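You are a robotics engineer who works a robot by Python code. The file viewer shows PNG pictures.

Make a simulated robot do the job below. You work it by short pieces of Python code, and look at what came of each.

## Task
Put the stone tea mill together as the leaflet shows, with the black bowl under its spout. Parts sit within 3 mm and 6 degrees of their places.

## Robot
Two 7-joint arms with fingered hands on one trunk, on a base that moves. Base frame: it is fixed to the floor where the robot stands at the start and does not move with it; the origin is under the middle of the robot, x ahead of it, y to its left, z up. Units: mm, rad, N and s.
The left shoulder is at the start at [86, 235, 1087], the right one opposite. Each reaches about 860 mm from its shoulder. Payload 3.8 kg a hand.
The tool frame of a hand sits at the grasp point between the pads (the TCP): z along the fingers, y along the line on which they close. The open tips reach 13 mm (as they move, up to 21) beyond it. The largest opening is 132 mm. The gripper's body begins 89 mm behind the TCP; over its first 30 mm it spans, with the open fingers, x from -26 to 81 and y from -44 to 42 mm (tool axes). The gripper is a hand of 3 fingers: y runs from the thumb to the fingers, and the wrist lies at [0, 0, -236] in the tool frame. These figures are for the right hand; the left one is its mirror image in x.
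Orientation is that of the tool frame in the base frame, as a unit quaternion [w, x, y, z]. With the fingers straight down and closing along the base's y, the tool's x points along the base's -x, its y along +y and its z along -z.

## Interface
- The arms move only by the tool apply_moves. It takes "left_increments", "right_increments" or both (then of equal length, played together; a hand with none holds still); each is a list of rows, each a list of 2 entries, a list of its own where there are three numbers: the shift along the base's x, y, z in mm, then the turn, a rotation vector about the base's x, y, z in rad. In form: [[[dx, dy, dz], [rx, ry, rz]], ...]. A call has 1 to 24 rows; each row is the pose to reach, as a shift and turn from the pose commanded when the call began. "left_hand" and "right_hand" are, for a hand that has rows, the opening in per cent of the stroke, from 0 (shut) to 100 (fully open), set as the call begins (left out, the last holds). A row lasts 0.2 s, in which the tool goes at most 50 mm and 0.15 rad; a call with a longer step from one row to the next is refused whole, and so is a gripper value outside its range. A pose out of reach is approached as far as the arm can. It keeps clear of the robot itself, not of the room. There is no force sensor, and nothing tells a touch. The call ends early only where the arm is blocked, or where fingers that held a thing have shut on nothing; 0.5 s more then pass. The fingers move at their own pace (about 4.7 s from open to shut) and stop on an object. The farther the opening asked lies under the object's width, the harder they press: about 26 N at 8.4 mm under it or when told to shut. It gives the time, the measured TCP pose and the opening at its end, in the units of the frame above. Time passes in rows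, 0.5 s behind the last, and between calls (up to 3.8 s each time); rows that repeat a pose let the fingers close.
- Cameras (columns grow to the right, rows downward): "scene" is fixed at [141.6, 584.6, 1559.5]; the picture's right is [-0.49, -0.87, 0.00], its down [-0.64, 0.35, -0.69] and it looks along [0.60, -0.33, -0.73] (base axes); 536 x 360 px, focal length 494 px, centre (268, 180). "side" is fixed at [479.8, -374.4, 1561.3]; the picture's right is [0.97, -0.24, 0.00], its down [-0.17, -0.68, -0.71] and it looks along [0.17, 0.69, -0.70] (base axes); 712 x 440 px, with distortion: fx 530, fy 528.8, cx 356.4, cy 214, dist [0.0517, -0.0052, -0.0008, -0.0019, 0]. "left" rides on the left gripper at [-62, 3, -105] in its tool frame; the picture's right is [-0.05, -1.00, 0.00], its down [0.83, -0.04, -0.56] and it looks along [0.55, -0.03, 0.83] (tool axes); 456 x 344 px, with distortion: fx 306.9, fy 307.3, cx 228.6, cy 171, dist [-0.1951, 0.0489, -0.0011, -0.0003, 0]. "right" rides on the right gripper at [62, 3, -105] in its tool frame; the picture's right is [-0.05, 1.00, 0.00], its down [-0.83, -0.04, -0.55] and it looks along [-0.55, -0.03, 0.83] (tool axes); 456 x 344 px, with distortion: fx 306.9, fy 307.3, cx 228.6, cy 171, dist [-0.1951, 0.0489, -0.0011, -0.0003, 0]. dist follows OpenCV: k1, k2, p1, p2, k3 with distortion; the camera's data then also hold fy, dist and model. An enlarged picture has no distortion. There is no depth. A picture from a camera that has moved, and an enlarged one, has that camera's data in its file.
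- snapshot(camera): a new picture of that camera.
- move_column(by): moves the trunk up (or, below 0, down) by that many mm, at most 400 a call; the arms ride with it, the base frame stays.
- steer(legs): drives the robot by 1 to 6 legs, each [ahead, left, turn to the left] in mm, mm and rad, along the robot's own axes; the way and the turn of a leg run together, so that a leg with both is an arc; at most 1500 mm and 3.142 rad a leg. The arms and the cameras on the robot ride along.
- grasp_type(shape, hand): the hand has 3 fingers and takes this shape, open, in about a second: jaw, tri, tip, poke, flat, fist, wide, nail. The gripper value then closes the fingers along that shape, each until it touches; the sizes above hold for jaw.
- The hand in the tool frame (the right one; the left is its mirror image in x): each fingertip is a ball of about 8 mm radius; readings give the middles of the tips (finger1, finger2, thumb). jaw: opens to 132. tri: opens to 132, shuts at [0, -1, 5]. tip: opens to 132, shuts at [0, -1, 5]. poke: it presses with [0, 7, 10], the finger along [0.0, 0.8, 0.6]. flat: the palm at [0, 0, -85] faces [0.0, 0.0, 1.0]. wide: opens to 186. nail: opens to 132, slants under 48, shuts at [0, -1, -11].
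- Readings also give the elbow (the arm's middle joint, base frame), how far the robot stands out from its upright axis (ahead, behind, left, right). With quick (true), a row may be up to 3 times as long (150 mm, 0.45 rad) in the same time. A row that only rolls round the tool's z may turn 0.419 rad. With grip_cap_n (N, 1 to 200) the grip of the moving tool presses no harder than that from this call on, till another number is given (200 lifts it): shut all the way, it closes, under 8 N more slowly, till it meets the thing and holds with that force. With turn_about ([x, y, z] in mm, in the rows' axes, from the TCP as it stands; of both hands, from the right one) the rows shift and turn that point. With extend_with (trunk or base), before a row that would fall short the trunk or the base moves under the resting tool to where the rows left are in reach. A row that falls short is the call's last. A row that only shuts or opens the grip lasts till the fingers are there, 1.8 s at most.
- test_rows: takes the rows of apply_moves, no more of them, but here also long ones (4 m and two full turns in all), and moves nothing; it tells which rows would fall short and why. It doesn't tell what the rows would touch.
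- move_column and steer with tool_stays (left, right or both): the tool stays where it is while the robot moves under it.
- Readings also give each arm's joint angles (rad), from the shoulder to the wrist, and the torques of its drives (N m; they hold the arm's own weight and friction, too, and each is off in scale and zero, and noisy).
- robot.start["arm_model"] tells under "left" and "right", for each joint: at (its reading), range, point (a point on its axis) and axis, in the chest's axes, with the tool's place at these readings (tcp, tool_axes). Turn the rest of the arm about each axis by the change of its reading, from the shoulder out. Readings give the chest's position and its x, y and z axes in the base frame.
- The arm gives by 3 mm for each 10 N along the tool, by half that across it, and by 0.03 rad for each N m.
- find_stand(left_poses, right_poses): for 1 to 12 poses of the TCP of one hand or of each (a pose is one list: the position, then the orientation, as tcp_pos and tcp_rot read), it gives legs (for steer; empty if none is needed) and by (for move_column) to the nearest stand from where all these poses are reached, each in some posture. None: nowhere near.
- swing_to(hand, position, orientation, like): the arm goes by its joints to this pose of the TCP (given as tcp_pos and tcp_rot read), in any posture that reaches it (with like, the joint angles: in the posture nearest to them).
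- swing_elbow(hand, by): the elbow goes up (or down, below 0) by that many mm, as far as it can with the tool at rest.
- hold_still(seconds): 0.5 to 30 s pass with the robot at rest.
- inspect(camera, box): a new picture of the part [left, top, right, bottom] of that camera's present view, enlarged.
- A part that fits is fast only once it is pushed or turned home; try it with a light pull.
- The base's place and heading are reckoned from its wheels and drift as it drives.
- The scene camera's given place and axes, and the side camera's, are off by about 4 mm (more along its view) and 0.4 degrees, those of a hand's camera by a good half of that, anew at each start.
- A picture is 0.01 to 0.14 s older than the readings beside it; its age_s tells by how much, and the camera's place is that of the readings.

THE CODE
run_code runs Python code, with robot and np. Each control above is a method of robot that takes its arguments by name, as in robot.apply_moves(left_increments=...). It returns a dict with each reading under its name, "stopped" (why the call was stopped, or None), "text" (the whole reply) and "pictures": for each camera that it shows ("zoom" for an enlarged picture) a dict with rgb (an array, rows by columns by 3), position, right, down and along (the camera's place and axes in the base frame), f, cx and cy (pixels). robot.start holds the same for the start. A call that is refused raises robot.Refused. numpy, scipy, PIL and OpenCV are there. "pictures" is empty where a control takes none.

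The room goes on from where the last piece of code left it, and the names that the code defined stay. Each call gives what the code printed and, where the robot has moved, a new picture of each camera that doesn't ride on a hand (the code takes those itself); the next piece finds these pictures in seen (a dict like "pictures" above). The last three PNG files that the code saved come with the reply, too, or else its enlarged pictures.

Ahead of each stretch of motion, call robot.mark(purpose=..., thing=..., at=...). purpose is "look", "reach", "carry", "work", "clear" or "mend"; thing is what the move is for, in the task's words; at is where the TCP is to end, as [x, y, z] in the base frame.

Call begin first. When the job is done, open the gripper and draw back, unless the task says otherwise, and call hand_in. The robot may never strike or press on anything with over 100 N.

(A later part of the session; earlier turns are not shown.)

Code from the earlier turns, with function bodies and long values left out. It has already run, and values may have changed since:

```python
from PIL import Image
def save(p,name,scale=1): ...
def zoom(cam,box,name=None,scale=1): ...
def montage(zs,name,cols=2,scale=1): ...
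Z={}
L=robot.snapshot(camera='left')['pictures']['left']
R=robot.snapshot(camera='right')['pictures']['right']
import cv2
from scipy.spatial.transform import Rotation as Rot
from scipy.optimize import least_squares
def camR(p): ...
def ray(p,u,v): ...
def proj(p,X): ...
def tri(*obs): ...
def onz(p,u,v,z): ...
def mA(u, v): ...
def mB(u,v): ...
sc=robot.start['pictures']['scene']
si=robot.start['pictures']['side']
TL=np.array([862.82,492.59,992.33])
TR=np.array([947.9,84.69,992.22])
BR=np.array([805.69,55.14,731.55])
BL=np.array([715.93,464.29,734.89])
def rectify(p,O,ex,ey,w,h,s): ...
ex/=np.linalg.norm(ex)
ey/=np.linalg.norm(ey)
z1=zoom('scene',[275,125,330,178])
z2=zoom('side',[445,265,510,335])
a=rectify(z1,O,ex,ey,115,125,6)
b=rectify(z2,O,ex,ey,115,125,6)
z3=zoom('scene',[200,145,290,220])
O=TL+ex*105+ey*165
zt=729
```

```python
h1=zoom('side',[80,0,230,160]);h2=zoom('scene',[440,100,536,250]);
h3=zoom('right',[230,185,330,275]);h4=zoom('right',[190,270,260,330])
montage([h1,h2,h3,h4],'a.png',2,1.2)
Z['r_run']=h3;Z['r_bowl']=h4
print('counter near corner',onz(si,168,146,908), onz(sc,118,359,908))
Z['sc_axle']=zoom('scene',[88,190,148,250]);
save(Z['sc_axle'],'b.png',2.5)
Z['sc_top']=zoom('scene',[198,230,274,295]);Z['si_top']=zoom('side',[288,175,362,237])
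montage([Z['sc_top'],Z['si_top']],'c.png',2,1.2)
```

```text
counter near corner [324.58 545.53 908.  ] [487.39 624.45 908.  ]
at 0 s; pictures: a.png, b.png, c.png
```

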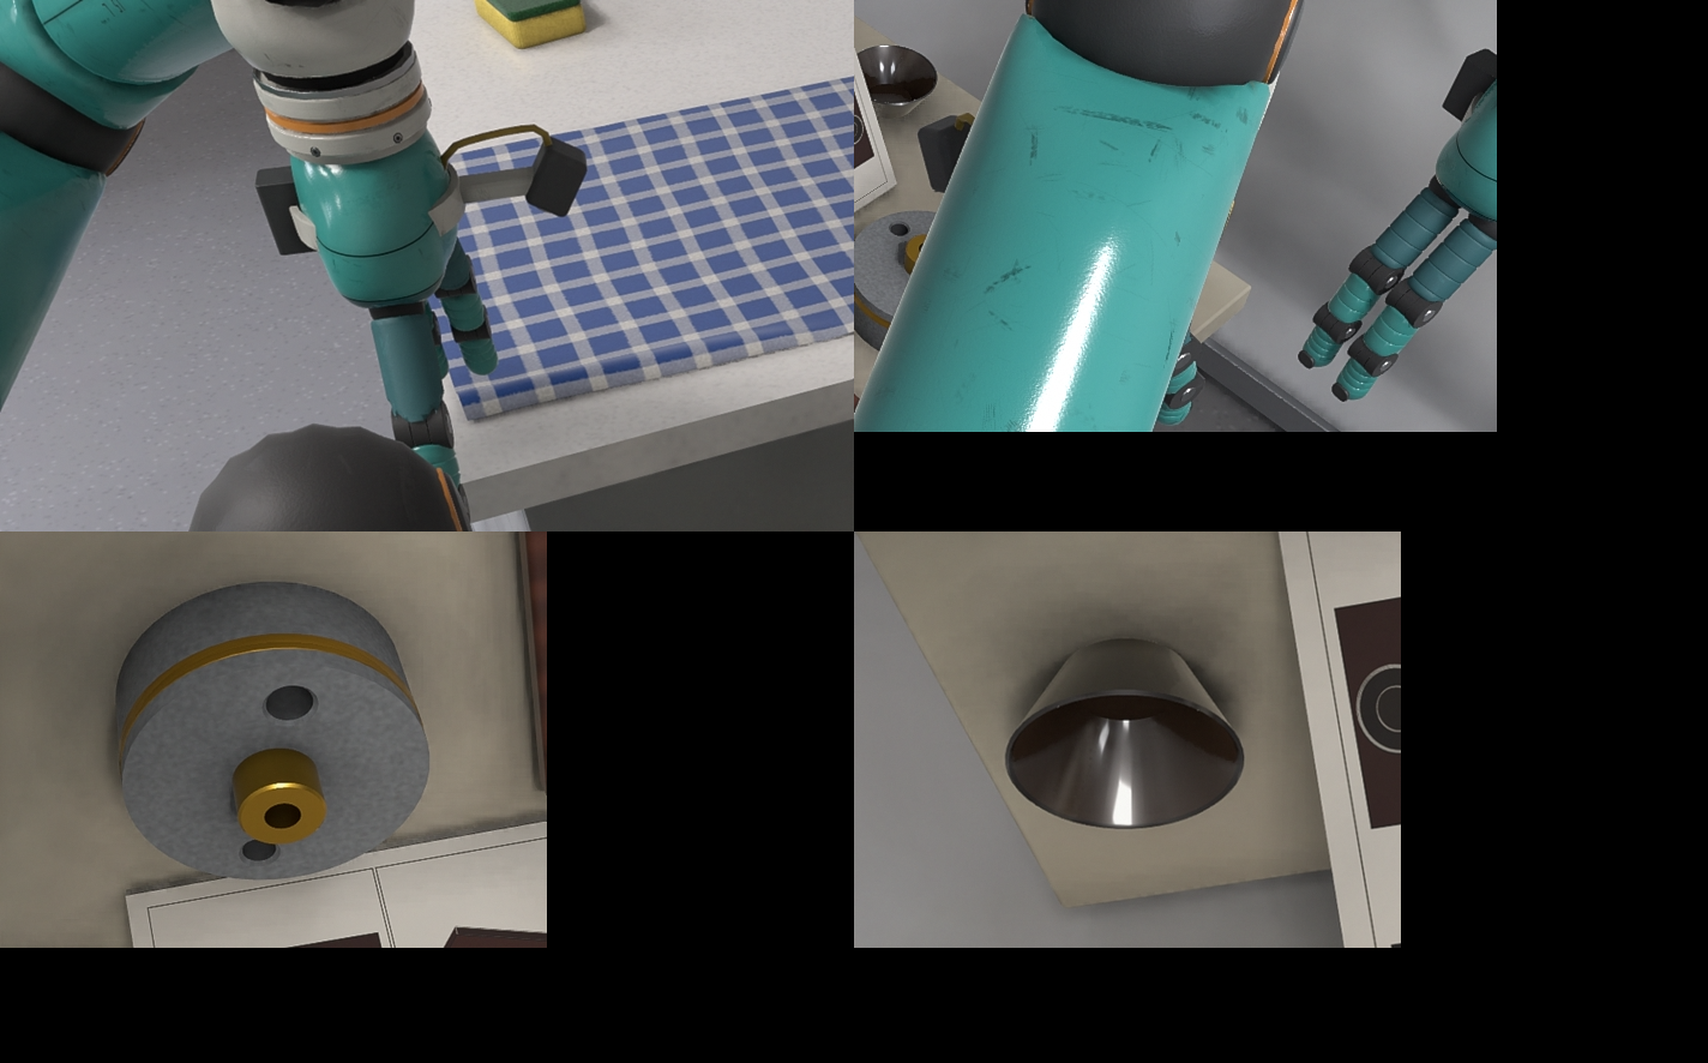

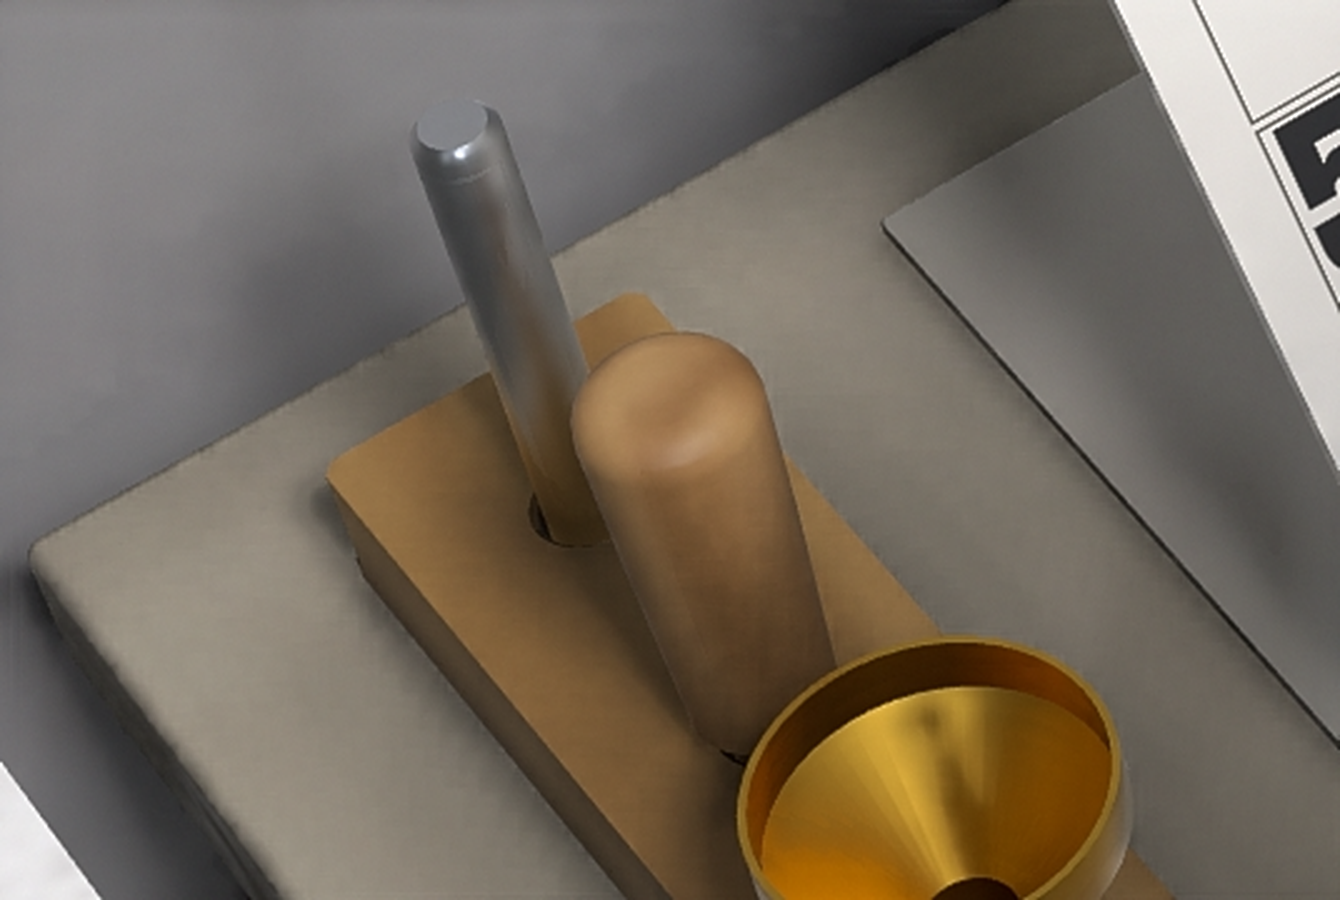

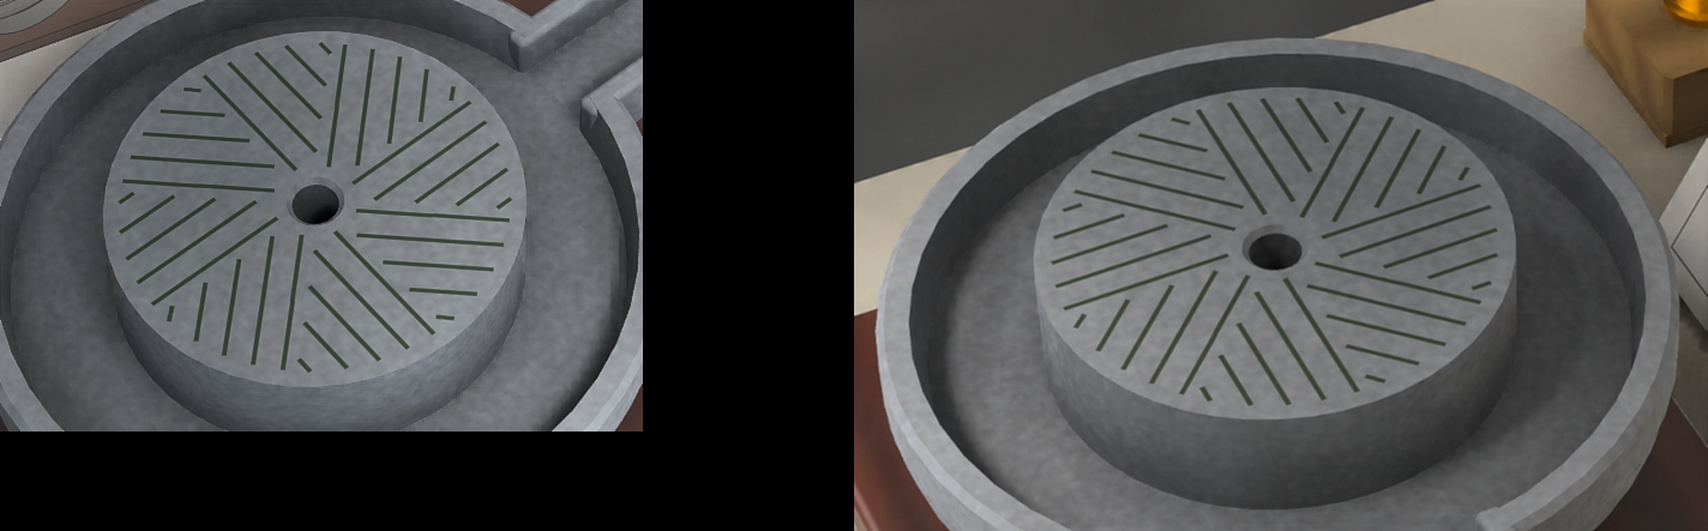

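```python
from scipy.ndimage import map_coordinates, gaussian_filter
def basis(n):
    n=np.array(n,float);n/=np.linalg.norm(n);a=np.array([1.,0,0]) if abs(n[0])<0.9 else np.array([0,1.,0]);a=a-n*(a@n);a/=np.linalg.norm(a);return a,np.cross(n,a),n
def circ(c,r,n=(0,0,1),a0=0,a1=360,N=90):
    a,b,_=basis(n);t=np.radians(np.linspace(a0,a1,N));return np.array(c)+r*(np.outer(np.cos(t),a)+np.outer(np.sin(t),b))
def edges(p,q,w=5,thr=2.0,sig=0.8):
    im=gaussian_filter(p['rgb'].astype(float),(sig,sig,0))
    t=np.gradient(q,axis=0);t/=np.linalg.norm(t,axis=1)[:,None];n=np.c_[t[:,1],-t[:,0]]
    s=np.arange(-w,w+.01,.25);out=[]
    H,W=im.shape[:2]
    for qi,ni in zip(q,n):
        P=qi+np.outer(s,ni)
        if P[:,0].min()<1 or P[:,1].min()<1 or P[:,0].max()>W-2 or P[:,1].max()>H-2: continue
        pr=np.stack([map_coordinates(im[...,c],[P[:,1],P[:,0]],order=1) for c in range(3)],1)
        g=np.linalg.norm(gaussian_filter(np.gradient(pr,.25,axis=0),(2,0)),axis=1)
        k=g.argmax()
        if g[k]>thr and 1<k<len(s)-2: out.append(P[k])
    return np.array(out).reshape(-1,2)
def fitcirc2(P):
    f=lambda x:np.linalg.norm(P[:,:2]-x[:2],axis=1)-x[2]
    A=np.c_[2*P[:,:2],np.ones(len(P))];s=np.linalg.lstsq(A,(P[:,:2]**2).sum(1),rcond=None)[0]
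    r=least_squares(f,[s[0],s[1],np.sqrt(s[2]+s[0]**2+s[1]**2)],loss='cauchy',f_scale=0.15)
    return r.x,np.median(np.abs(r.fun))
def fitc(p,c,r,ws=(6,3),a0=0,a1=360,thr=2.0,N=90,ret=False):
    c=np.array(c,float)
    for w in ws:
        e=edges(p,proj(p,circ(c,r,a0=a0,a1=a1,N=N)),w,thr)
        P=np.array([onz(p,*q,c[2]) for q in e]);x,res=fitcirc2(P);c[:2]=x[:2];r=x[2]
    if ret: return c,r,e
    return c,round(r,2),round(res,2),len(e)
def overlay(p,curves,scale=1,pts=None):
    im=cv2.resize(p['rgb'].astype(np.uint8),None,fx=scale,fy=scale,interpolation=cv2.INTER_CUBIC).copy()
    for C in curves:
        q=(proj(p,C)+.5)*scale-.5
        if len(q)==1: cv2.drawMarker(im,tuple(int(round(x)) for x in q[0]),(255,0,0),cv2.MARKER_CROSS,12,1)
        else:
            for a in q: cv2.circle(im,tuple(int(round(x*16)) for x in np.clip(a,-1e4,1e4)),12,(255,0,0),-1,cv2.LINE_AA,4)
    if pts is not None:
        for a in (np.array(pts)+.5)*scale-.5: cv2.circle(im,tuple(int(round(x*16)) for x in a),14,(0,255,0),-1,cv2.LINE_AA,4)
    return {'rgb':im}
for k in ['sc_top','si_top']:
    for z in [822,824,826]:
        c0=onz(Z[k],*( (316/1.2,201/1.2) if k=='sc_top' else mB(1275,247)),z)
        print(k,z,fitc(Z[k],c0,56.5,(10,4,2)))
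for k in ['sc_base','si_base']:
    c0=onz(Z[k],*(mA(1414,167) if k=='sc_base' else mB(482,388)),743)
    print(k,'ring',fitc(Z[k],c0,31,(2,1.5)),fitc(Z[k],c0,27,(2,1.5)))
for z in [766,770,774]:
    print('runner',z,fitc(Z['si_run'],onz(Z['si_run'],*mB(1279,224),z),56.5,(10,4,2)),fitc(Z['r_run'],onz(Z['r_run'],*mB(276,770),z),56.5,(10,4,2)),fitc(Z['sc_run'],onz(Z['sc_run'],*mA(475,780),z),56.5,(14,8,4,2),a0=-30,a1=110))
for z in [755,760,765]:
    print('bowl',z,fitc(Z['si_bowl'],onz(Z['si_bowl'],*mB(410,790),z),39.5,(10,4,2)),fitc(Z['r_bowl'],onz(Z['r_bowl'],*mB(1125,762),z),39.5,(6,4,2)),fitc(Z['sc_bowl'],onz(Z['sc_bowl'],*mA(1170,795),z),39.5,(10,4,2),a0=140,a1=360))
for z in [794,796,798]:
    print('funnel',z,fitc(Z['si_rack'],onz(Z['si_rack'],*mB(1224,766),z),24,(4,2)),fitc(Z['sc_rack'],onz(Z['sc_rack'],*mA(434,315),z),24,(3,2)))
print('rack top corners',tri((Z['sc_rack'],*mA(563,395)),(Z['si_rack'],*mB(1193,941))),tri((Z['sc_rack'],*mA(433,480)),(Z['si_rack'],*mB(1116,849))))
print('rack bottom corners',tri((Z['sc_rack'],*mA(574,435)),(Z['si_rack'],*mB(1189,1002))),tri((Z['sc_rack'],*mA(447,520)),(Z['si_rack'],*mB(1114,908))))
```

```text
sc_top 822 (array([607.87, 393.1 , 822.  ]), np.float64(56.67), np.float64(0.1), 90)
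sc_top 824 (array([606.6 , 393.62, 824.  ]), np.float64(56.52), np.float64(0.1), 90)
sc_top 826 (array([605.34, 394.14, 826.  ]), np.float64(56.36), np.float64(0.1), 90)
si_top 822 (array([606.98, 394.95, 822.  ]), np.float64(56.98), np.float64(0.08), 89)
si_top 824 (array([606.63, 392.87, 824.  ]), np.float64(56.83), np.float64(0.08), 89)
si_top 826 (array([606.29, 390.79, 826.  ]), np.float64(56.68), np.float64(0.08), 89)
sc_base ring (array([637.53, 252.8 , 743.  ]), np.float64(30.89), np.float64(0.12), 68) (array([637.58, 252.83, 743.  ]), np.float64(26.55), np.float64(0.1), 46)
si_base ring (array([636.41, 252.36, 743.  ]), np.float64(31.12), np.float64(0.01), 90) (array([636.42, 252.36, 743.  ]), np.float64(26.72), np.float64(0.0), 90)
runner 766 (array([690.5 , 114.12, 766.  ]), np.float64(57.49), np.float64(0.01), 81) (array([683.16, 107.66, 766.  ]), np.float64(60.31), np.float64(0.26), 43) (array([693.78, 107.24, 766.  ]), np.float64(57.0), np.float64(0.01), 90)
runner 770 (array([689.44, 111.67, 770.  ]), np.float64(57.2), np.float64(0.01), 81) (array([678.84, 106.84, 770.  ]), np.float64(59.67), np.float64(0.27), 44) (array([691.  , 109.65, 770.  ]), np.float64(56.71), np.float64(0.01), 90)
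runner 774 (array([688.38, 109.21, 774.  ]), np.float64(56.91), np.float64(0.01), 81) (array([674.58, 105.98, 774.  ]), np.float64(59.02), np.float64(0.27), 41) (array([688.22, 112.05, 774.  ]), np.float64(56.42), np.float64(0.01), 90)
bowl 755 (array([899.42,   3.11, 755.  ]), np.float64(39.22), np.float64(0.09), 74) (array([890.35,  -0.21, 755.  ]), np.float64(39.85), np.float64(0.1), 85) (array([900.16,  -1.16, 755.  ]), np.float64(38.6), np.float64(0.1), 81)
bowl 760 (array([896.82,   0.76, 760.  ]), np.float64(38.97), np.float64(0.09), 74) (array([882.37,   0.35, 760.  ]), np.float64(39.3), np.float64(0.09), 85) (array([895.46,   2.54, 760.  ]), np.float64(38.4), np.float64(0.08), 80)
bowl 765 (array([894.21,  -1.57, 765.  ]), np.float64(38.74), np.float64(0.09), 74) (array([874.38,   0.9 , 765.  ]), np.float64(38.76), np.float64(0.09), 85) (array([890.75,   6.15, 765.  ]), np.float64(38.14), np.float64(0.1), 81)
funnel 794 (array([753.36, 535.45, 794.  ]), np.float64(22.93), np.float64(0.05), 69) (array([753.56, 534.03, 794.  ]), np.float64(23.33), np.float64(0.15), 58)
funnel 796 (array([752.65, 533.08, 796.  ]), np.float64(22.87), np.float64(0.05), 71) (array([751.82, 533.95, 796.  ]), np.float64(23.37), np.float64(0.11), 53)
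funnel 798 (array([751.93, 530.71, 798.  ]), np.float64(22.82), np.float64(0.05), 71) (array([750.24, 534.1 , 798.  ]), np.float64(23.3), np.float64(0.1), 57)
rack top corners (array([735.42, 504.7 , 753.28]), array([0.57, 0.57])) (array([723.91, 552.28, 753.54]), array([0.14, 0.14]))
rack bottom corners (array([735.16, 504.53, 729.28]), array([0.24, 0.24])) (array([723.66, 552.19, 729.81]), array([0.26, 0.26]))
at 0 s; pictures: none, as the robot has not moved
```

```python
th=np.radians(12.0);A=np.array([np.cos(th),np.sin(th),0]);Lf=np.array([-np.sin(th),np.cos(th),0]);UP=np.array([0,0,1.])
def al(X): X=np.array(X);return np.array([X@A,X@Lf,X[2]])
def xy(a,l,z): return a*A+l*Lf+z*UP
def Rdown(phi):
    p=np.radians(phi);return np.array([[np.cos(p),np.sin(p),0],[np.sin(p),-np.cos(p),0],[0,0,-1.]]).T
def quat(M):
    q=Rot.from_matrix(M).as_quat();return [float(q[3]),float(q[0]),float(q[1]),float(q[2])]
def Rq(q): return Rot.from_quat([q[1],q[2],q[3],q[0]]).as_matrix()
def pose(p,phi): return [float(x) for x in p]+quat(Rdown(phi))
LP=[pose([858,556,825],-23),pose([858,556,960],-23),pose([752,534,800],-23),pose([607,393,950],-23),pose([607,393,880],-23),pose([615,353,1000],-23)]
RP=[pose([689,111,790],252),pose([607,393,980],180),pose([607,393,885],180),pose([897,0,768],282),pose([636,252,780],282)]
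print(robot.find_stand(left_poses=LP,right_poses=RP)['text'])
print(robot.find_stand(left_poses=LP)['text'])
print(robot.find_stand(right_poses=RP)['text'])
for uv in [(283,73),(333,77),(283,100)]: print('foot',onz(L,*uv,20))
for z in [300,400,500,600,700]: print(z,onz(L,309,150,z),onz(L,309,110,z))
print('leg',onz(L,136,190,0),onz(L,90,315,700),onz(R,(1115/1.7-456),113/1.7,0),onz(R,(1378/1.7-456),55/1.7,0))
print('wall',al(onz(R,(975/1.7-456),340/1.7,0)),al(onz(R,(795/1.7-456),5/1.7,0)))
print('counter',al(onz(sc,143,359,908)),al(onz(si,168,146,908)),al(onz(L,18,102,908)))
print('axle hole',onz(Z['sc_axle'],577/2.5,510/2.5,753.5),al(onz(Z['sc_axle'],577/2.5,510/2.5,753.5)))
for z in [825,830,835]: print(onz(Z['sc_axle'],452/2.5,124/2.5,z))
zl=zoom('left',[230,50,456,344],'a.png',2.5)
```

```text
legs: [[300.0, 225.0, 0.0]]
by: 0.0
legs: [[300.0, 225.0, 0.0]]
by: 0.0
legs: [[300.0, 150.0, 0.0], [0.0, 0.0, 0.262]]
by: 0.0
foot [103.3   96.47  20.  ]
foot [ 104.38 -106.67   20.  ]
foot [-7.6  81.39 20.  ]
300 [-77.18  24.89 300.  ] [ 67.2   52.46 300.  ]
400 [-21.62  58.81 400.  ] [106.64  83.3  400.  ]
500 [ 33.95  92.73 500.  ] [146.09 114.14 500.  ]
600 [ 89.51 126.65 600.  ] [185.53 144.98 600.  ]
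700 [145.07 160.56 700.  ] [224.98 175.82 700.  ]
leg [-514.51  736.6     0.  ] [-492.42  726.94  700.  ] [590.15 -78.77   0.  ] [483.37 484.33   0.  ]
wall [1052.34 -779.84    0.  ] [ 118.86 -786.68    0.  ]
counter [584.4  483.99 908.  ] [430.91 466.12 908.  ] [413.16 473.16 908.  ]
axle hole [854.89 558.33 753.5 ] [952.3  368.39 753.5 ]
[862.78 556.   825.  ]
[857.87 556.19 830.  ]
[852.96 556.39 835.  ]
at 0 s; pictures: scene, side, a.png
```

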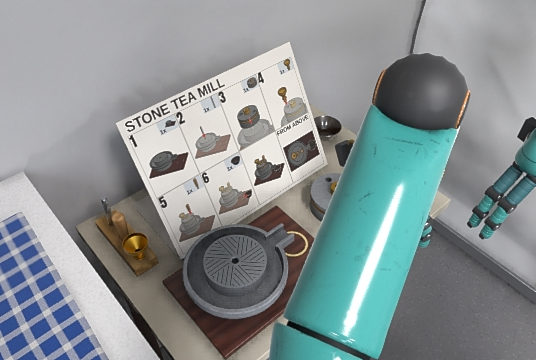

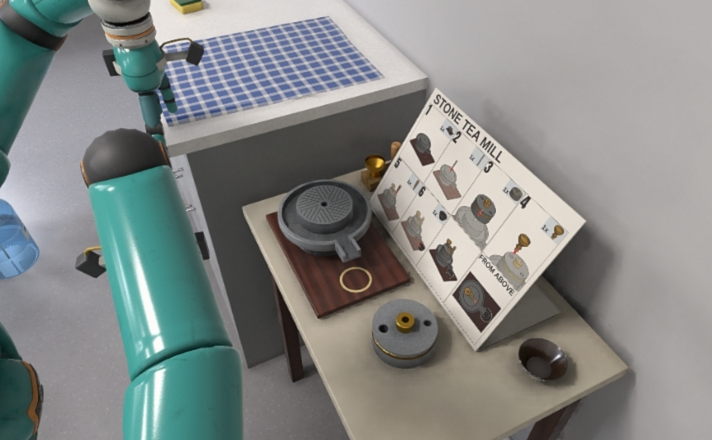

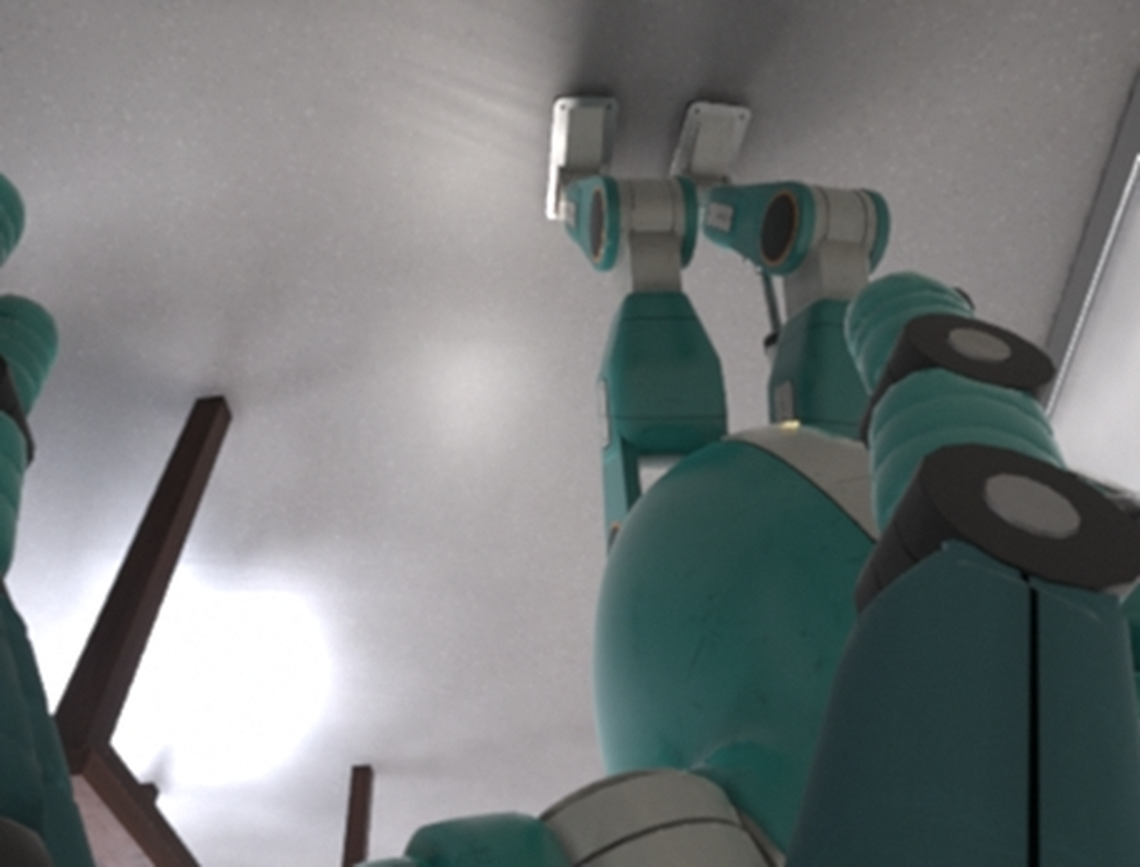

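```python
AM=robot.start['arm_model']
def fk(side,q,cp,ca):
    m=AM[side];Rm=np.eye(3);t=np.zeros(3);pts=[]
    for i in range(7):
        p=np.array(m['point'][i]);ax=np.array(m['axis'][i]);ax=ax/np.linalg.norm(ax)
        pts.append(Rm@p+t)
        Ri=Rot.from_rotvec(ax*(q[i]-m['at'][i])).as_matrix()
        t=t+Rm@(p-Ri@p);Rm=Rm@Ri
    C=np.array(ca).T
    tcp=C@(Rm@np.array(m['tcp'])+t)+cp;Rt=C@Rm@np.array(m['tool_axes']).T
    return tcp,Rt,np.array([C@p+cp for p in pts])
S0=robot.start;cp0=np.array(S0['chest position']);ca0=np.array(S0['chest axes'])
for s in ['left','right']: print(fk(s,S0[s+'_joint angles'],cp0,ca0))
def stand(x,y,h):
    Rz=Rot.from_rotvec([0,0,h]).as_matrix();return Rz@cp0+[x,y,0],(Rz@ca0.T).T
def ik(side,p,Rt,cp,ca,q0,ez=None):
    rg=np.array(AM[side]['range'])
    def f(q):
        t,Rm,pts=fk(side,q,cp,ca)
        e=[t-p,300*Rot.from_matrix(Rm@Rt.T).as_rotvec(),0.3*(q-q0)]
        if ez is not None: e.append([0.05*(pts[3][2]-ez)])
        return np.concatenate(e)
    r=least_squares(f,np.clip(q0,rg[:,0]+1e-3,rg[:,1]-1e-3),bounds=(rg[:,0],rg[:,1]))
    return r.x,np.linalg.norm(r.fun[:6]),fk(side,r.x,cp,ca)[2]
def segd(a,b,c,d):
    s=np.linspace(0,1,40)[:,None];P=a+(b-a)*s;u=(d-c);t=np.clip((P-c)@u/(u@u),0,1)[:,None];return np.linalg.norm(P-(c+t*u),axis=1).min()
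def sight(pts,cam,X):
    c=np.array(cam['position']);X=np.array(X,float)
    return [round(segd(pts[1],pts[3],c,X)),round(segd(pts[3],pts[5],c,X))]
qL=np.array([1.9,1.0,-0.9,1.5,-1.0,1.7,1.5]);qR=np.array(S0['right_joint angles'])
for st in [(300,225,0),(290,150,0),(290,150,0.2),(280,190,0.1),(300,100,0.2)]:
    cp,ca=stand(*st);print('STAND',st,al([st[0],st[1],0]))
    for nm,side,p,phi,X in [('axle','left',[856,557,825],-23,[856,557,820]),('hole','left',[607,393,930],-23,[607,393,824]),('run','right',[607,393,960],180,[607,393,880]),('rwait','right',[689,111,900],252,[607,393,824]),('bowlp','right',[897,0,770],282,[897,0,760]),('bowl','right',[636,252,785],282,[636,252,745])]:
        out=[]
        for ez in [1000,1090,1180]:
            q,e,pts=ik(side,np.array(p,float),Rdown(phi),cp,ca,qL if side=='left' else qR,ez)
            out.append(f"e{e:.0f} ez{pts[3][2]:.0f} q4 {q[3]:.2f} q6 {q[5]:.2f} sc{sight(pts,sc,X)} si{sight(pts,si,X)}")
        print(nm,' | '.join(out))
```

```text
(array([ 358.57,  327.52, 1089.78]), array([[-1., -0.,  0.],
       [-0.,  1.,  0.],
       [-0.,  0., -1.]]), array([[  57.07,  175.  , 1071.82],
       [  85.78,  235.99, 1086.64],
       [ 109.75,  326.51, 1110.63],
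       [ 186.97,  527.57, 1184.51],
       [ 252.73,  476.99, 1239.8 ],
       [ 358.1 ,  327.32, 1326.09],
       [ 358.16,  327.32, 1271.13]]))
(array([ 369.52,   38.82, 1016.06]), array([[-1.,  0., -0.],
       [ 0.,  1.,  0.],
       [ 0.,  0., -1.]]), array([[  57.07, -172.8 , 1071.82],
       [  85.37, -232.1 , 1092.81],
       [ 178.09, -246.24, 1116.68],
       [ 396.41, -250.71, 1180.84],
       [ 406.77, -155.92, 1210.  ],
       [ 369.59,   38.41, 1252.36],
       [ 369.57,   38.46, 1197.35]]))
STAND (300, 225, 0) [340.22 157.71   0.  ]
axle e0 ez1000 q4 1.55 q6 1.80 sc[107, 80] si[334, 193] | e0 ez1090 q4 1.57 q6 1.47 sc[73, 106] si[376, 194] | e0 ez1180 q4 1.56 q6 1.13 sc[26, 125] si[382, 194]
hole e0 ez1033 q4 2.51 q6 2.01 sc[38, 171] si[297, 248] | e1 ez1081 q4 2.51 q6 1.83 sc[36, 176] si[309, 249] | e3 ez1135 q4 2.51 q6 1.65 sc[31, 182] si[312, 249]
run e0 ez1072 q4 1.62 q6 -2.01 sc[329, 188] si[60, 96] | e0 ez1090 q4 1.62 q6 -1.94 sc[343, 188] si[55, 102] | e0 ez1180 q4 1.63 q6 -1.60 sc[394, 188] si[23, 123]
rwait e0 ez1010 q4 2.20 q6 -2.01 sc[470, 400] si[163, 130] | e0 ez1090 q4 2.21 q6 -1.72 sc[468, 400] si[146, 130] | e0 ez1180 q4 2.22 q6 -1.40 sc[467, 400] si[115, 128]
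bowlp e0 ez1000 q4 1.36 q6 -1.62 sc[309, 185] si[111, 20] | e0 ez1090 q4 1.37 q6 -1.28 sc[312, 189] si[53, 20] | e0 ez1179 q4 1.36 q6 -0.89 sc[297, 189] si[78, 78]
bowl e0 ez1000 q4 2.07 q6 -1.67 sc[368, 163] si[46, 86] | e0 ez1090 q4 2.07 q6 -1.35 sc[378, 163] si[7, 113] | e0 ez1180 q4 2.07 q6 -1.00 sc[378, 163] si[43, 144]
STAND (290, 150, 0) [314.85  86.43   0.  ]
axle e0 ez1000 q4 1.39 q6 1.81 sc[97, 41] si[315, 189] | e0 ez1090 q4 1.41 q6 1.47 sc[53, 63] si[353, 194] | e0 ez1179 q4 1.40 q6 1.12 sc[12, 72] si[354, 194]
hole e0 ez1032 q4 2.49 q6 2.01 sc[29, 143] si[278, 248] | e0 ez1090 q4 2.50 q6 1.80 sc[25, 149] si[278, 248] | e1 ez1145 q4 2.51 q6 1.61 sc[16, 153] si[277, 249]
run e0 ez1077 q4 1.24 q6 -2.01 sc[327, 188] si[60, 57] | e0 ez1090 q4 1.24 q6 -1.95 sc[338, 188] si[57, 63] | e0 ez1180 q4 1.25 q6 -1.60 sc[392, 188] si[24, 82]
rwait e0 ez1012 q4 2.04 q6 -2.01 sc[544, 400] si[191, 132] | e0 ez1090 q4 2.05 q6 -1.72 sc[543, 400] si[173, 133] | e0 ez1180 q4 2.06 q6 -1.40 sc[542, 400] si[140, 133]
bowlp e0 ez1000 q4 1.27 q6 -1.62 sc[326, 187] si[107, 5] | e0 ez1090 q4 1.27 q6 -1.27 sc[351, 189] si[46, 3] | e0 ez1178 q4 1.26 q6 -0.89 sc[333, 189] si[67, 67]
bowl e0 ez1000 q4 1.81 q6 -1.67 sc[383, 163] si[72, 79] | e0 ez1090 q4 1.81 q6 -1.34 sc[414, 163] si[32, 105] | e0 ez1180 q4 1.81 q6 -0.99 sc[418, 163] si[20, 130]
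STAND (290, 150, 0.2) [314.85  86.43   0.  ]
axle e0 ez1000 q4 1.14 q6 1.82 sc[90, 21] si[303, 185] | e0 ez1090 q4 1.15 q6 1.47 sc[49, 43] si[347, 194] | e0 ez1179 q4 1.14 q6 1.10 sc[25, 53] si[353, 194]
hole e0 ez1035 q4 2.34 q6 2.01 sc[57, 134] si[310, 248] | e0 ez1090 q4 2.35 q6 1.81 sc[50, 141] si[320, 248] | e0 ez1180 q4 2.37 q6 1.50 sc[34, 149] si[322, 248]
run e0 ez1074 q4 1.45 q6 -2.01 sc[331, 188] si[76, 99] | e0 ez1090 q4 1.46 q6 -1.94 sc[344, 188] si[73, 105] | e0 ez1180 q4 1.46 q6 -1.60 sc[402, 188] si[45, 129]
rwait e0 ez1010 q4 2.23 q6 -2.01 sc[516, 400] si[169, 134] | e0 ez1090 q4 2.24 q6 -1.72 sc[514, 400] si[155, 135] | e0 ez1180 q4 2.25 q6 -1.40 sc[513, 400] si[130, 135]
bowlp e0 ez1000 q4 1.53 q6 -1.62 sc[335, 188] si[109, 15] | e0 ez1090 q4 1.54 q6 -1.28 sc[338, 189] si[52, 24] | e0 ez1179 q4 1.53 q6 -0.91 sc[330, 189] si[35, 40]
bowl e0 ez1000 q4 1.99 q6 -1.67 sc[383, 163] si[56, 104] | e0 ez1090 q4 2.00 q6 -1.35 sc[404, 163] si[24, 130] | e0 ez1180 q4 1.99 q6 -1.00 sc[408, 163] si[17, 155]
STAND (280, 190, 0.1) [313.38 127.63   0.  ]
axle e0 ez1000 q4 1.29 q6 1.81 sc[103, 48] si[319, 190] | e0 ez1090 q4 1.30 q6 1.47 sc[66, 73] si[364, 194] | e0 ez1179 q4 1.29 q6 1.11 sc[5, 78] si[374, 194]
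hole e0 ez1035 q4 2.38 q6 2.01 sc[55, 151] si[311, 248] | e0 ez1090 q4 2.39 q6 1.81 sc[50, 158] si[325, 248] | e0 ez1180 q4 2.41 q6 1.50 sc[37, 166] si[329, 248]
run e0 ez1073 q4 1.52 q6 -2.01 sc[329, 188] si[65, 90] | e0 ez1090 q4 1.52 q6 -1.94 sc[342, 188] si[60, 96] | e0 ez1180 q4 1.53 q6 -1.60 sc[397, 188] si[28, 117]
rwait e0 ez1011 q4 2.18 q6 -2.01 sc[494, 400] si[170, 131] | e0 ez1090 q4 2.19 q6 -1.72 sc[492, 400] si[153, 132] | e0 ez1180 q4 2.19 q6 -1.40 sc[491, 400] si[123, 131]
bowlp e0 ez1000 q4 1.37 q6 -1.62 sc[320, 186] si[108, 10] | e0 ez1090 q4 1.38 q6 -1.28 sc[327, 189] si[47, 9] | e0 ez1179 q4 1.37 q6 -0.89 sc[313, 189] si[65, 65]
bowl e0 ez1000 q4 2.00 q6 -1.67 sc[377, 163] si[53, 88] | e0 ez1090 q4 2.01 q6 -1.35 sc[393, 163] si[15, 115] | e0 ez1180 q4 2.00 q6 -1.00 sc[394, 163] si[33, 144]
STAND (300, 100, 0.2) [314.24  35.44   0.  ]
axle e0 ez1001 q4 1.08 q6 1.82 sc[85, 2] si[287, 180] | e0 ez1090 q4 1.10 q6 1.47 sc[30, 13] si[330, 193] | e0 ez1179 q4 1.09 q6 1.10 sc[55, 59] si[328, 194]
hole e0 ez1035 q4 2.36 q6 2.01 sc[52, 114] si[290, 248] | e0 ez1090 q4 2.37 q6 1.81 sc[45, 119] si[291, 248] | e0 ez1180 q4 2.39 q6 1.50 sc[24, 124] si[290, 248]
run e0 ez1078 q4 1.20 q6 -2.01 sc[331, 188] si[78, 79] | e0 ez1090 q4 1.21 q6 -1.96 sc[341, 188] si[76, 85] | e0 ez1180 q4 1.22 q6 -1.60 sc[398, 188] si[50, 109]
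rwait e0 ez1011 q4 2.15 q6 -2.01 sc[561, 400] si[188, 135] | e0 ez1090 q4 2.16 q6 -1.72 sc[561, 400] si[175, 135] | e0 ez1180 q4 2.16 q6 -1.40 sc[561, 400] si[151, 135]
bowlp e0 ez1000 q4 1.53 q6 -1.62 sc[352, 189] si[113, 33] | e0 ez1090 q4 1.54 q6 -1.28 sc[366, 189] si[61, 46] | e0 ez1179 q4 1.53 q6 -0.91 sc[359, 189] si[18, 49]
bowl e0 ez1000 q4 1.84 q6 -1.67 sc[387, 163] si[77, 104] | e0 ez1090 q4 1.84 q6 -1.34 sc[422, 163] si[46, 130] | e0 ez1180 q4 1.84 q6 -0.99 sc[430, 163] si[6, 153]
at 0 s; pictures: none, as the robot has not moved
```

```python
for st in [(250,200,0.1),(250,225,0.2),(240,240,0.1),(265,230,0.3),(235,200,0.15),(260,200,0.25),(230,250,0.2)]:
    cp,ca=stand(*st);print('STAND',st,al([st[0],st[1],0]))
    for nm,side,p,phi,X in [('axleUp','left',[856,557,930],-23,[856,557,820]),('axle','left',[856,557,825],-23,[856,557,820]),('hole','left',[607,393,930],-23,[607,393,824]),('hole2','left',[615,353,975],-23,[615,353,867]),('hole3','left',[600,429,945],-23,[600,429,867]),('run','right',[607,393,960],180,[607,393,880]),('bowlp','right',[897,0,770],282,[897,0,760]),('bowl','right',[636,252,785],282,[636,252,745])]:
        out=[]
        for ez in [1000,1090,1180]:
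            q,e,pts=ik(side,np.array(p,float),Rdown(phi),cp,ca,qL if side=='left' else qR,ez)
            out.append(f"e{e:.0f} ez{pts[3][2]:.0f} q4 {q[3]:.2f} q6 {q[5]:.2f} sc{sight(pts,sc,X)} si{sight(pts,si,X)}")
        print(nm,' | '.join(out))
```

```text
c[50, 31] si[312, 253] | e0 ez1090 q4 0.93 q6 1.85 sc[53, 50] si[344, 266] | e0 ez1180 q4 0.94 q6 1.48 sc[22, 61] si[390, 278]
axle e0 ez1001 q4 0.96 q6 1.83 sc[93, 28] si[308, 186] | e0 ez1090 q4 0.98 q6 1.46 sc[64, 55] si[354, 194] | e0 ez1179 q4 0.97 q6 1.09 sc[13, 52] si[353, 194]
hole e0 ez1038 q4 2.17 q6 2.01 sc[95, 144] si[337, 248] | e0 ez1090 q4 2.18 q6 1.81 sc[90, 153] si[366, 248] | e0 ez1180 q4 2.19 q6 1.50 sc[77, 163] si[387, 248]
hole2 e0 ez1081 q4 2.06 q6 2.01 sc[106, 155] si[334, 251] | e0 ez1090 q4 2.06 q6 1.97 sc[105, 157] si[341, 251] | e0 ez1180 q4 2.07 q6 1.64 sc[95, 169] si[383, 251]
hole3 e0 ez1051 q4 2.21 q6 2.01 sc[102, 134] si[311, 239] | e0 ez1090 q4 2.21 q6 1.86 sc[98, 140] si[333, 239] | e0 ez1180 q4 2.22 q6 1.55 sc[85, 148] si[355, 239]
run e0 ez1071 q4 1.69 q6 -2.01 sc[328, 188] si[55, 98] | e0 ez1090 q4 1.70 q6 -1.93 sc[343, 188] si[50, 105] | e0 ez1180 q4 1.70 q6 -1.60 sc[388, 188] si[18, 124]
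bowlp e0 ez1000 q4 1.33 q6 -1.62 sc[299, 183] si[116, 29] | e0 ez1090 q4 1.34 q6 -1.27 sc[299, 189] si[62, 33] | e0 ez1179 q4 1.33 q6 -0.89 sc[283, 189] si[94, 93]
bowl e0 ez1000 q4 2.11 q6 -1.67 sc[358, 163] si[43, 81] | e0 ez1090 q4 2.12 q6 -1.35 sc[364, 163] si[1, 109] | e0 ez1180 q4 2.11 q6 -1.01 sc[363, 163] si[50, 141]
STAND (240, 240, 0.1) [284.65 184.86   0.  ]
axleUp e0 ez1052 q4 1.05 q6 2.01 sc[68, 53] si[322, 258] | e0 ez1090 q4 1.06 q6 1.85 sc[68, 72] si[354, 270] | e0 ez1180 q4 1.06 q6 1.49 sc[37, 84] si[403, 279]
axle e0 ez1000 q4 1.09 q6 1.82 sc[105, 45] si[317, 189] | e0 ez1090 q4 1.10 q6 1.47 sc[76, 73] si[364, 194] | e0 ez1179 q4 1.09 q6 1.10 sc[12, 69] si[373, 194]
hole e0 ez1037 q4 2.21 q6 2.01 sc[93, 151] si[334, 248] | e0 ez1090 q4 2.22 q6 1.81 sc[88, 160] si[362, 248] | e0 ez1180 q4 2.23 q6 1.50 sc[77, 169] si[382, 248]
hole2 e0 ez1080 q4 2.09 q6 2.01 sc[106, 162] si[330, 251] | e0 ez1090 q4 2.09 q6 1.97 sc[105, 164] si[338, 251] | e0 ez1180 q4 2.10 q6 1.64 sc[97, 175] si[379, 251]
hole3 e0 ez1050 q4 2.25 q6 2.01 sc[98, 141] si[306, 239] | e0 ez1090 q4 2.26 q6 1.86 sc[94, 146] si[328, 239] | e0 ez1180 q4 2.27 q6 1.54 sc[83, 154] si[348, 239]
run e0 ez1072 q4 1.63 q6 -2.01 sc[326, 188] si[51, 77] | e0 ez1090 q4 1.63 q6 -1.94 sc[341, 188] si[45, 82] | e0 ez1180 q4 1.64 q6 -1.60 sc[386, 188] si[8, 98]
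bowlp e0 ez1000 q4 1.13 q6 -1.62 sc[284, 179] si[129, 48] | e0 ez1090 q4 1.14 q6 -1.27 sc[298, 189] si[86, 56] | e0 ez1164 q4 1.13 q6 -0.94 sc[276, 189] si[121, 107]
bowl e0 ez1000 q4 2.03 q6 -1.67 sc[361, 163] si[53, 61] | e0 ez1090 q4 2.03 q6 -1.35 sc[367, 163] si[7, 87] | e0 ez1180 q4 2.03 q6 -1.00 sc[366, 163] si[52, 117]
STAND (265, 230, 0.3) [307.03 169.88   0.  ]
axleUp e0 ez1057 q4 0.85 q6 2.01 sc[43, 22] si[308, 251] | e0 ez1090 q4 0.85 q6 1.86 sc[48, 42] si[340, 265] | e0 ez1180 q4 0.86 q6 1.48 sc[17, 54] si[385, 278]
axle e0 ez1001 q4 0.89 q6 1.84 sc[89, 21] si[303, 185] | e0 ez1090 q4 0.90 q6 1.46 sc[60, 49] si[351, 194] | e0 ez1177 q4 0.89 q6 1.08 sc[27, 52] si[341, 194]
hole e0 ez1039 q4 2.13 q6 2.01 sc[102, 142] si[340, 248] | e0 ez1090 q4 2.14 q6 1.82 sc[97, 152] si[372, 248] | e0 ez1180 q4 2.15 q6 1.50 sc[84, 162] si[396, 248]
hole2 e0 ez1081 q4 2.01 q6 2.01 sc[112, 153] si[337, 251] | e0 ez1090 q4 2.01 q6 1.97 sc[112, 155] si[344, 251] | e0 ez1180 q4 2.02 q6 1.64 sc[101, 167] si[391, 251]
hole3 e0 ez1052 q4 2.17 q6 2.01 sc[108, 133] si[315, 239] | e0 ez1090 q4 2.17 q6 1.86 sc[105, 139] si[338, 239] | e0 ez1180 q4 2.18 q6 1.55 sc[92, 148] si[364, 239]
run e0 ez1070 q4 1.84 q6 -2.01 sc[328, 188] si[53, 125] | e0 ez1090 q4 1.84 q6 -1.93 sc[342, 188] si[48, 132] | e0 ez1180 q4 1.85 q6 -1.60 sc[380, 188] si[22, 154]
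bowlp e0 ez1000 q4 1.51 q6 -1.61 sc[278, 185] si[111, 18] | e0 ez1090 q4 1.53 q6 -1.28 sc[272, 189] si[51, 19] | e0 ez1179 q4 1.52 q6 -0.91 sc[265, 189] si[67, 67]
bowl e0 ez1000 q4 2.26 q6 -1.67 sc[340, 163] si[24, 100] | e0 ez1090 q4 2.26 q6 -1.35 sc[341, 163] si[13, 127] | e0 ez1180 q4 2.26 q6 -1.01 sc[342, 163] si[57, 157]
STAND (235, 200, 0.15) [271.45 146.77   0.  ]
axleUp e0 ez1057 q4 0.86 q6 2.01 sc[37, 10] si[301, 247] | e0 ez1090 q4 0.86 q6 1.86 sc[36, 29] si[332, 262] | e0 ez1179 q4 0.87 q6 1.48 sc[3, 43] si[377, 277]
axle e0 ez1001 q4 0.90 q6 1.84 sc[86, 12] si[297, 183] | e0 ez1090 q4 0.91 q6 1.46 sc[48, 36] si[344, 194] | e0 ez1177 q4 0.90 q6 1.09 sc[40, 55] si[333, 194]
hole e0 ez1038 q4 2.18 q6 2.01 sc[88, 136] si[335, 248] | e0 ez1090 q4 2.19 q6 1.81 sc[83, 145] si[361, 248] | e0 ez1180 q4 2.20 q6 1.50 sc[67, 155] si[378, 248]
hole2 e0 ez1080 q4 2.08 q6 2.01 sc[96, 148] si[332, 251] | e0 ez1090 q4 2.08 q6 1.97 sc[95, 150] si[338, 251] | e0 ez1180 q4 2.09 q6 1.64 sc[84, 161] si[376, 251]
hole3 e0 ez1051 q4 2.20 q6 2.01 sc[97, 125] si[310, 239] | e0 ez1090 q4 2.21 q6 1.86 sc[93, 131] si[330, 239] | e0 ez1180 q4 2.22 q6 1.55 sc[77, 139] si[347, 239]
run e0 ez1074 q4 1.50 q6 -2.01 sc[327, 188] si[56, 71] | e0 ez1090 q4 1.50 q6 -1.94 sc[340, 188] si[51, 77] | e0 ez1180 q4 1.51 q6 -1.60 sc[392, 188] si[14, 93]
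bowlp e0 ez1000 q4 1.17 q6 -1.62 sc[299, 182] si[119, 34] | e0 ez1090 q4 1.18 q6 -1.27 sc[317, 189] si[68, 40] | e0 ez1177 q4 1.16 q6 -0.88 sc[289, 189] si[120, 110]
bowl e0 ez1000 q4 1.95 q6 -1.67 sc[374, 163] si[58, 68] | e0 ez1090 q4 1.96 q6 -1.34 sc[388, 163] si[14, 94] | e0 ez1180 q4 1.95 q6 -1.00 sc[387, 163] si[42, 122]
STAND (260, 200, 0.25) [295.9  141.57   0.  ]
axleUp e0 ez1057 q4 0.87 q6 2.01 sc[38, 12] si[302, 248] | e0 ez1090 q4 0.87 q6 1.86 sc[38, 32] si[334, 263] | e0 ez1180 q4 0.88 q6 1.48 sc[4, 45] si[379, 277]
axle e0 ez1001 q4 0.91 q6 1.84 sc[87, 14] si[298, 184] | e0 ez1090 q4 0.92 q6 1.46 sc[50, 39] si[345, 194] | e0 ez1178 q4 0.91 q6 1.08 sc[38, 55] si[336, 194]
hole e0 ez1038 q4 2.18 q6 2.01 sc[89, 137] si[335, 248] | e0 ez1090 q4 2.19 q6 1.81 sc[83, 146] si[362, 248] | e0 ez1180 q4 2.20 q6 1.50 sc[69, 156] si[379, 248]
hole2 e0 ez1080 q4 2.07 q6 2.01 sc[97, 149] si[332, 251] | e0 ez1090 q4 2.08 q6 1.97 sc[96, 151] si[339, 251] | e0 ez1180 q4 2.09 q6 1.64 sc[85, 162] si[378, 251]
hole3 e0 ez1051 q4 2.21 q6 2.01 sc[97, 127] si[311, 239] | e0 ez1090 q4 2.21 q6 1.86 sc[93, 132] si[331, 239] | e0 ez1180 q4 2.22 q6 1.55 sc[78, 140] si[348, 239]
run e0 ez1072 q4 1.67 q6 -2.01 sc[329, 188] si[62, 107] | e0 ez1090 q4 1.67 q6 -1.94 sc[345, 188] si[57, 113] | e0 ez1180 q4 1.68 q6 -1.60 sc[393, 188] si[28, 135]
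bowlp e0 ez1000 q4 1.44 q6 -1.62 sc[308, 186] si[109, 13] | e0 ez1090 q4 1.46 q6 -1.28 sc[306, 189] si[48, 11] | e0 ez1179 q4 1.44 q6 -0.90 sc[295, 189] si[64, 64]
bowl e0 ez1000 q4 2.12 q6 -1.67 sc[365, 163] si[41, 94] | e0 ez1090 q4 2.12 q6 -1.35 sc[373, 163] si[5, 122] | e0 ez1180 q4 2.12 q6 -1.01 sc[374, 163] si[42, 151]
STAND (230, 250, 0.2) [276.95 196.72   0.  ]
axleUp e0 ez1060 q4 0.76 q6 2.01 sc[38, 15] si[306, 250] | e0 ez1091 q4 0.77 q6 1.86 sc[44, 38] si[337, 264] | e0 ez1179 q4 0.77 q6 1.47 sc[17, 50] si[382, 277]
axle e0 ez1001 q4 0.81 q6 1.84 sc[87, 16] si[300, 184] | e0 ez1090 q4 0.82 q6 1.46 sc[59, 47] si[350, 194] | e0 ez1166 q4 0.81 q6 1.12 sc[18, 40] si[340, 194]
hole e0 ez1039 q4 2.07 q6 2.01 sc[114, 143] si[343, 248] | e0 ez1090 q4 2.08 q6 1.82 sc[109, 152] si[378, 248] | e0 ez1180 q4 2.09 q6 1.50 sc[96, 163] si[408, 248]
hole2 e0 ez1082 q4 1.95 q6 2.01 sc[123, 152] si[341, 251] | e0 ez1090 q4 1.95 q6 1.98 sc[123, 154] si[348, 251] | e0 ez1180 q4 1.96 q6 1.65 sc[113, 167] si[400, 251]
hole3 e0 ez1052 q4 2.12 q6 2.01 sc[119, 134] si[319, 239] | e0 ez1090 q4 2.13 q6 1.87 sc[115, 140] si[344, 239] | e0 ez1180 q4 2.14 q6 1.55 sc[102, 149] si[376, 239]
run e0 ez1071 q4 1.74 q6 -2.01 sc[327, 188] si[49, 90] | e0 ez1090 q4 1.74 q6 -1.93 sc[341, 188] si[43, 96] | e0 ez1180 q4 1.75 q6 -1.60 sc[379, 188] si[8, 113]
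bowlp e0 ez1000 q4 1.20 q6 -1.62 sc[283, 179] si[129, 48] | e0 ez1090 q4 1.21 q6 -1.27 sc[286, 189] si[86, 56] | e0 ez1170 q4 1.20 q6 -0.92 sc[265, 189] si[123, 111]
bowl e0 ez1000 q4 2.12 q6 -1.66 sc[347, 163] si[46, 66] | e0 ez1090 q4 2.12 q6 -1.35 sc[348, 163] si[0, 92] | e0 ez1180 q4 2.12 q6 -1.01 sc[347, 163] si[58, 125]
at 0 s; pictures: none, as the robot has not moved
```

```python
R0full=R
robot.mark(purpose='reach',thing='axle in the rack (drive up to the table)',at=[567,587,1089])
st=robot.steer(legs=[[265,207,0.12]])
print(st['text'])
L=robot.snapshot(camera='left')['pictures']['left'];R=robot.snapshot(camera='right')['pictures']['right']
montage([L,R],'c.png',2,1.7)
```

```text
time_s: 2.8
left_tcp_pos: [576.7, 594.2, 1090.0]
left_tcp_rot: [0.0, -0.057, 0.998, -0.001]
left_gripper_width: 131.8
left_shape: jaw
left_fingertips: [[-12.1, 73.9, 4.7], [12.1, 74.4, 4.7], [-0.7, -75.7, 3.3]]
left_joint angles: [1.906, 1.749, -0.726, 2.046, -0.99, 2.011, -0.613]
left_joint torques: [7.44, 2.5, 4.33, -2.4, 0.01, 0.03, 0.02]
left_elbow: [383.7, 770.9, 1182.9]
right_tcp_pos: [619.2, 308.0, 1016.6]
right_tcp_rot: [0.0, -0.056, 0.998, 0.0]
right_gripper_width: 132.0
right_shape: jaw
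right_fingertips: [[11.8, 74.3, 4.2], [-11.8, 74.0, 5.8], [0.9, -74.7, 4.7]]
right_joint angles: [2.22, 0.635, -1.07, 1.84, 1.897, -1.78, 0.192]
right_joint torques: [15.94, 3.67, 8.38, -0.71, 0.22, -0.11, 0.02]
right_elbow: [677.5, 23.4, 1182.9]
trunk travel left (down, up): [-382.0, 100.0]
robot x, y, heading: [255.1, 233.5, 0.109]
stands out: [463.0, 280.0, 595.0, 317.0]
chest position: [295.8, 233.4, 1080.2]
chest axes: [[0.8925, 0.102, -0.4393], [-0.1137, 0.9935, -0.0002], [0.4365, 0.0502, 0.8983]]
at 3 s; pictures: scene, side, c.png
```

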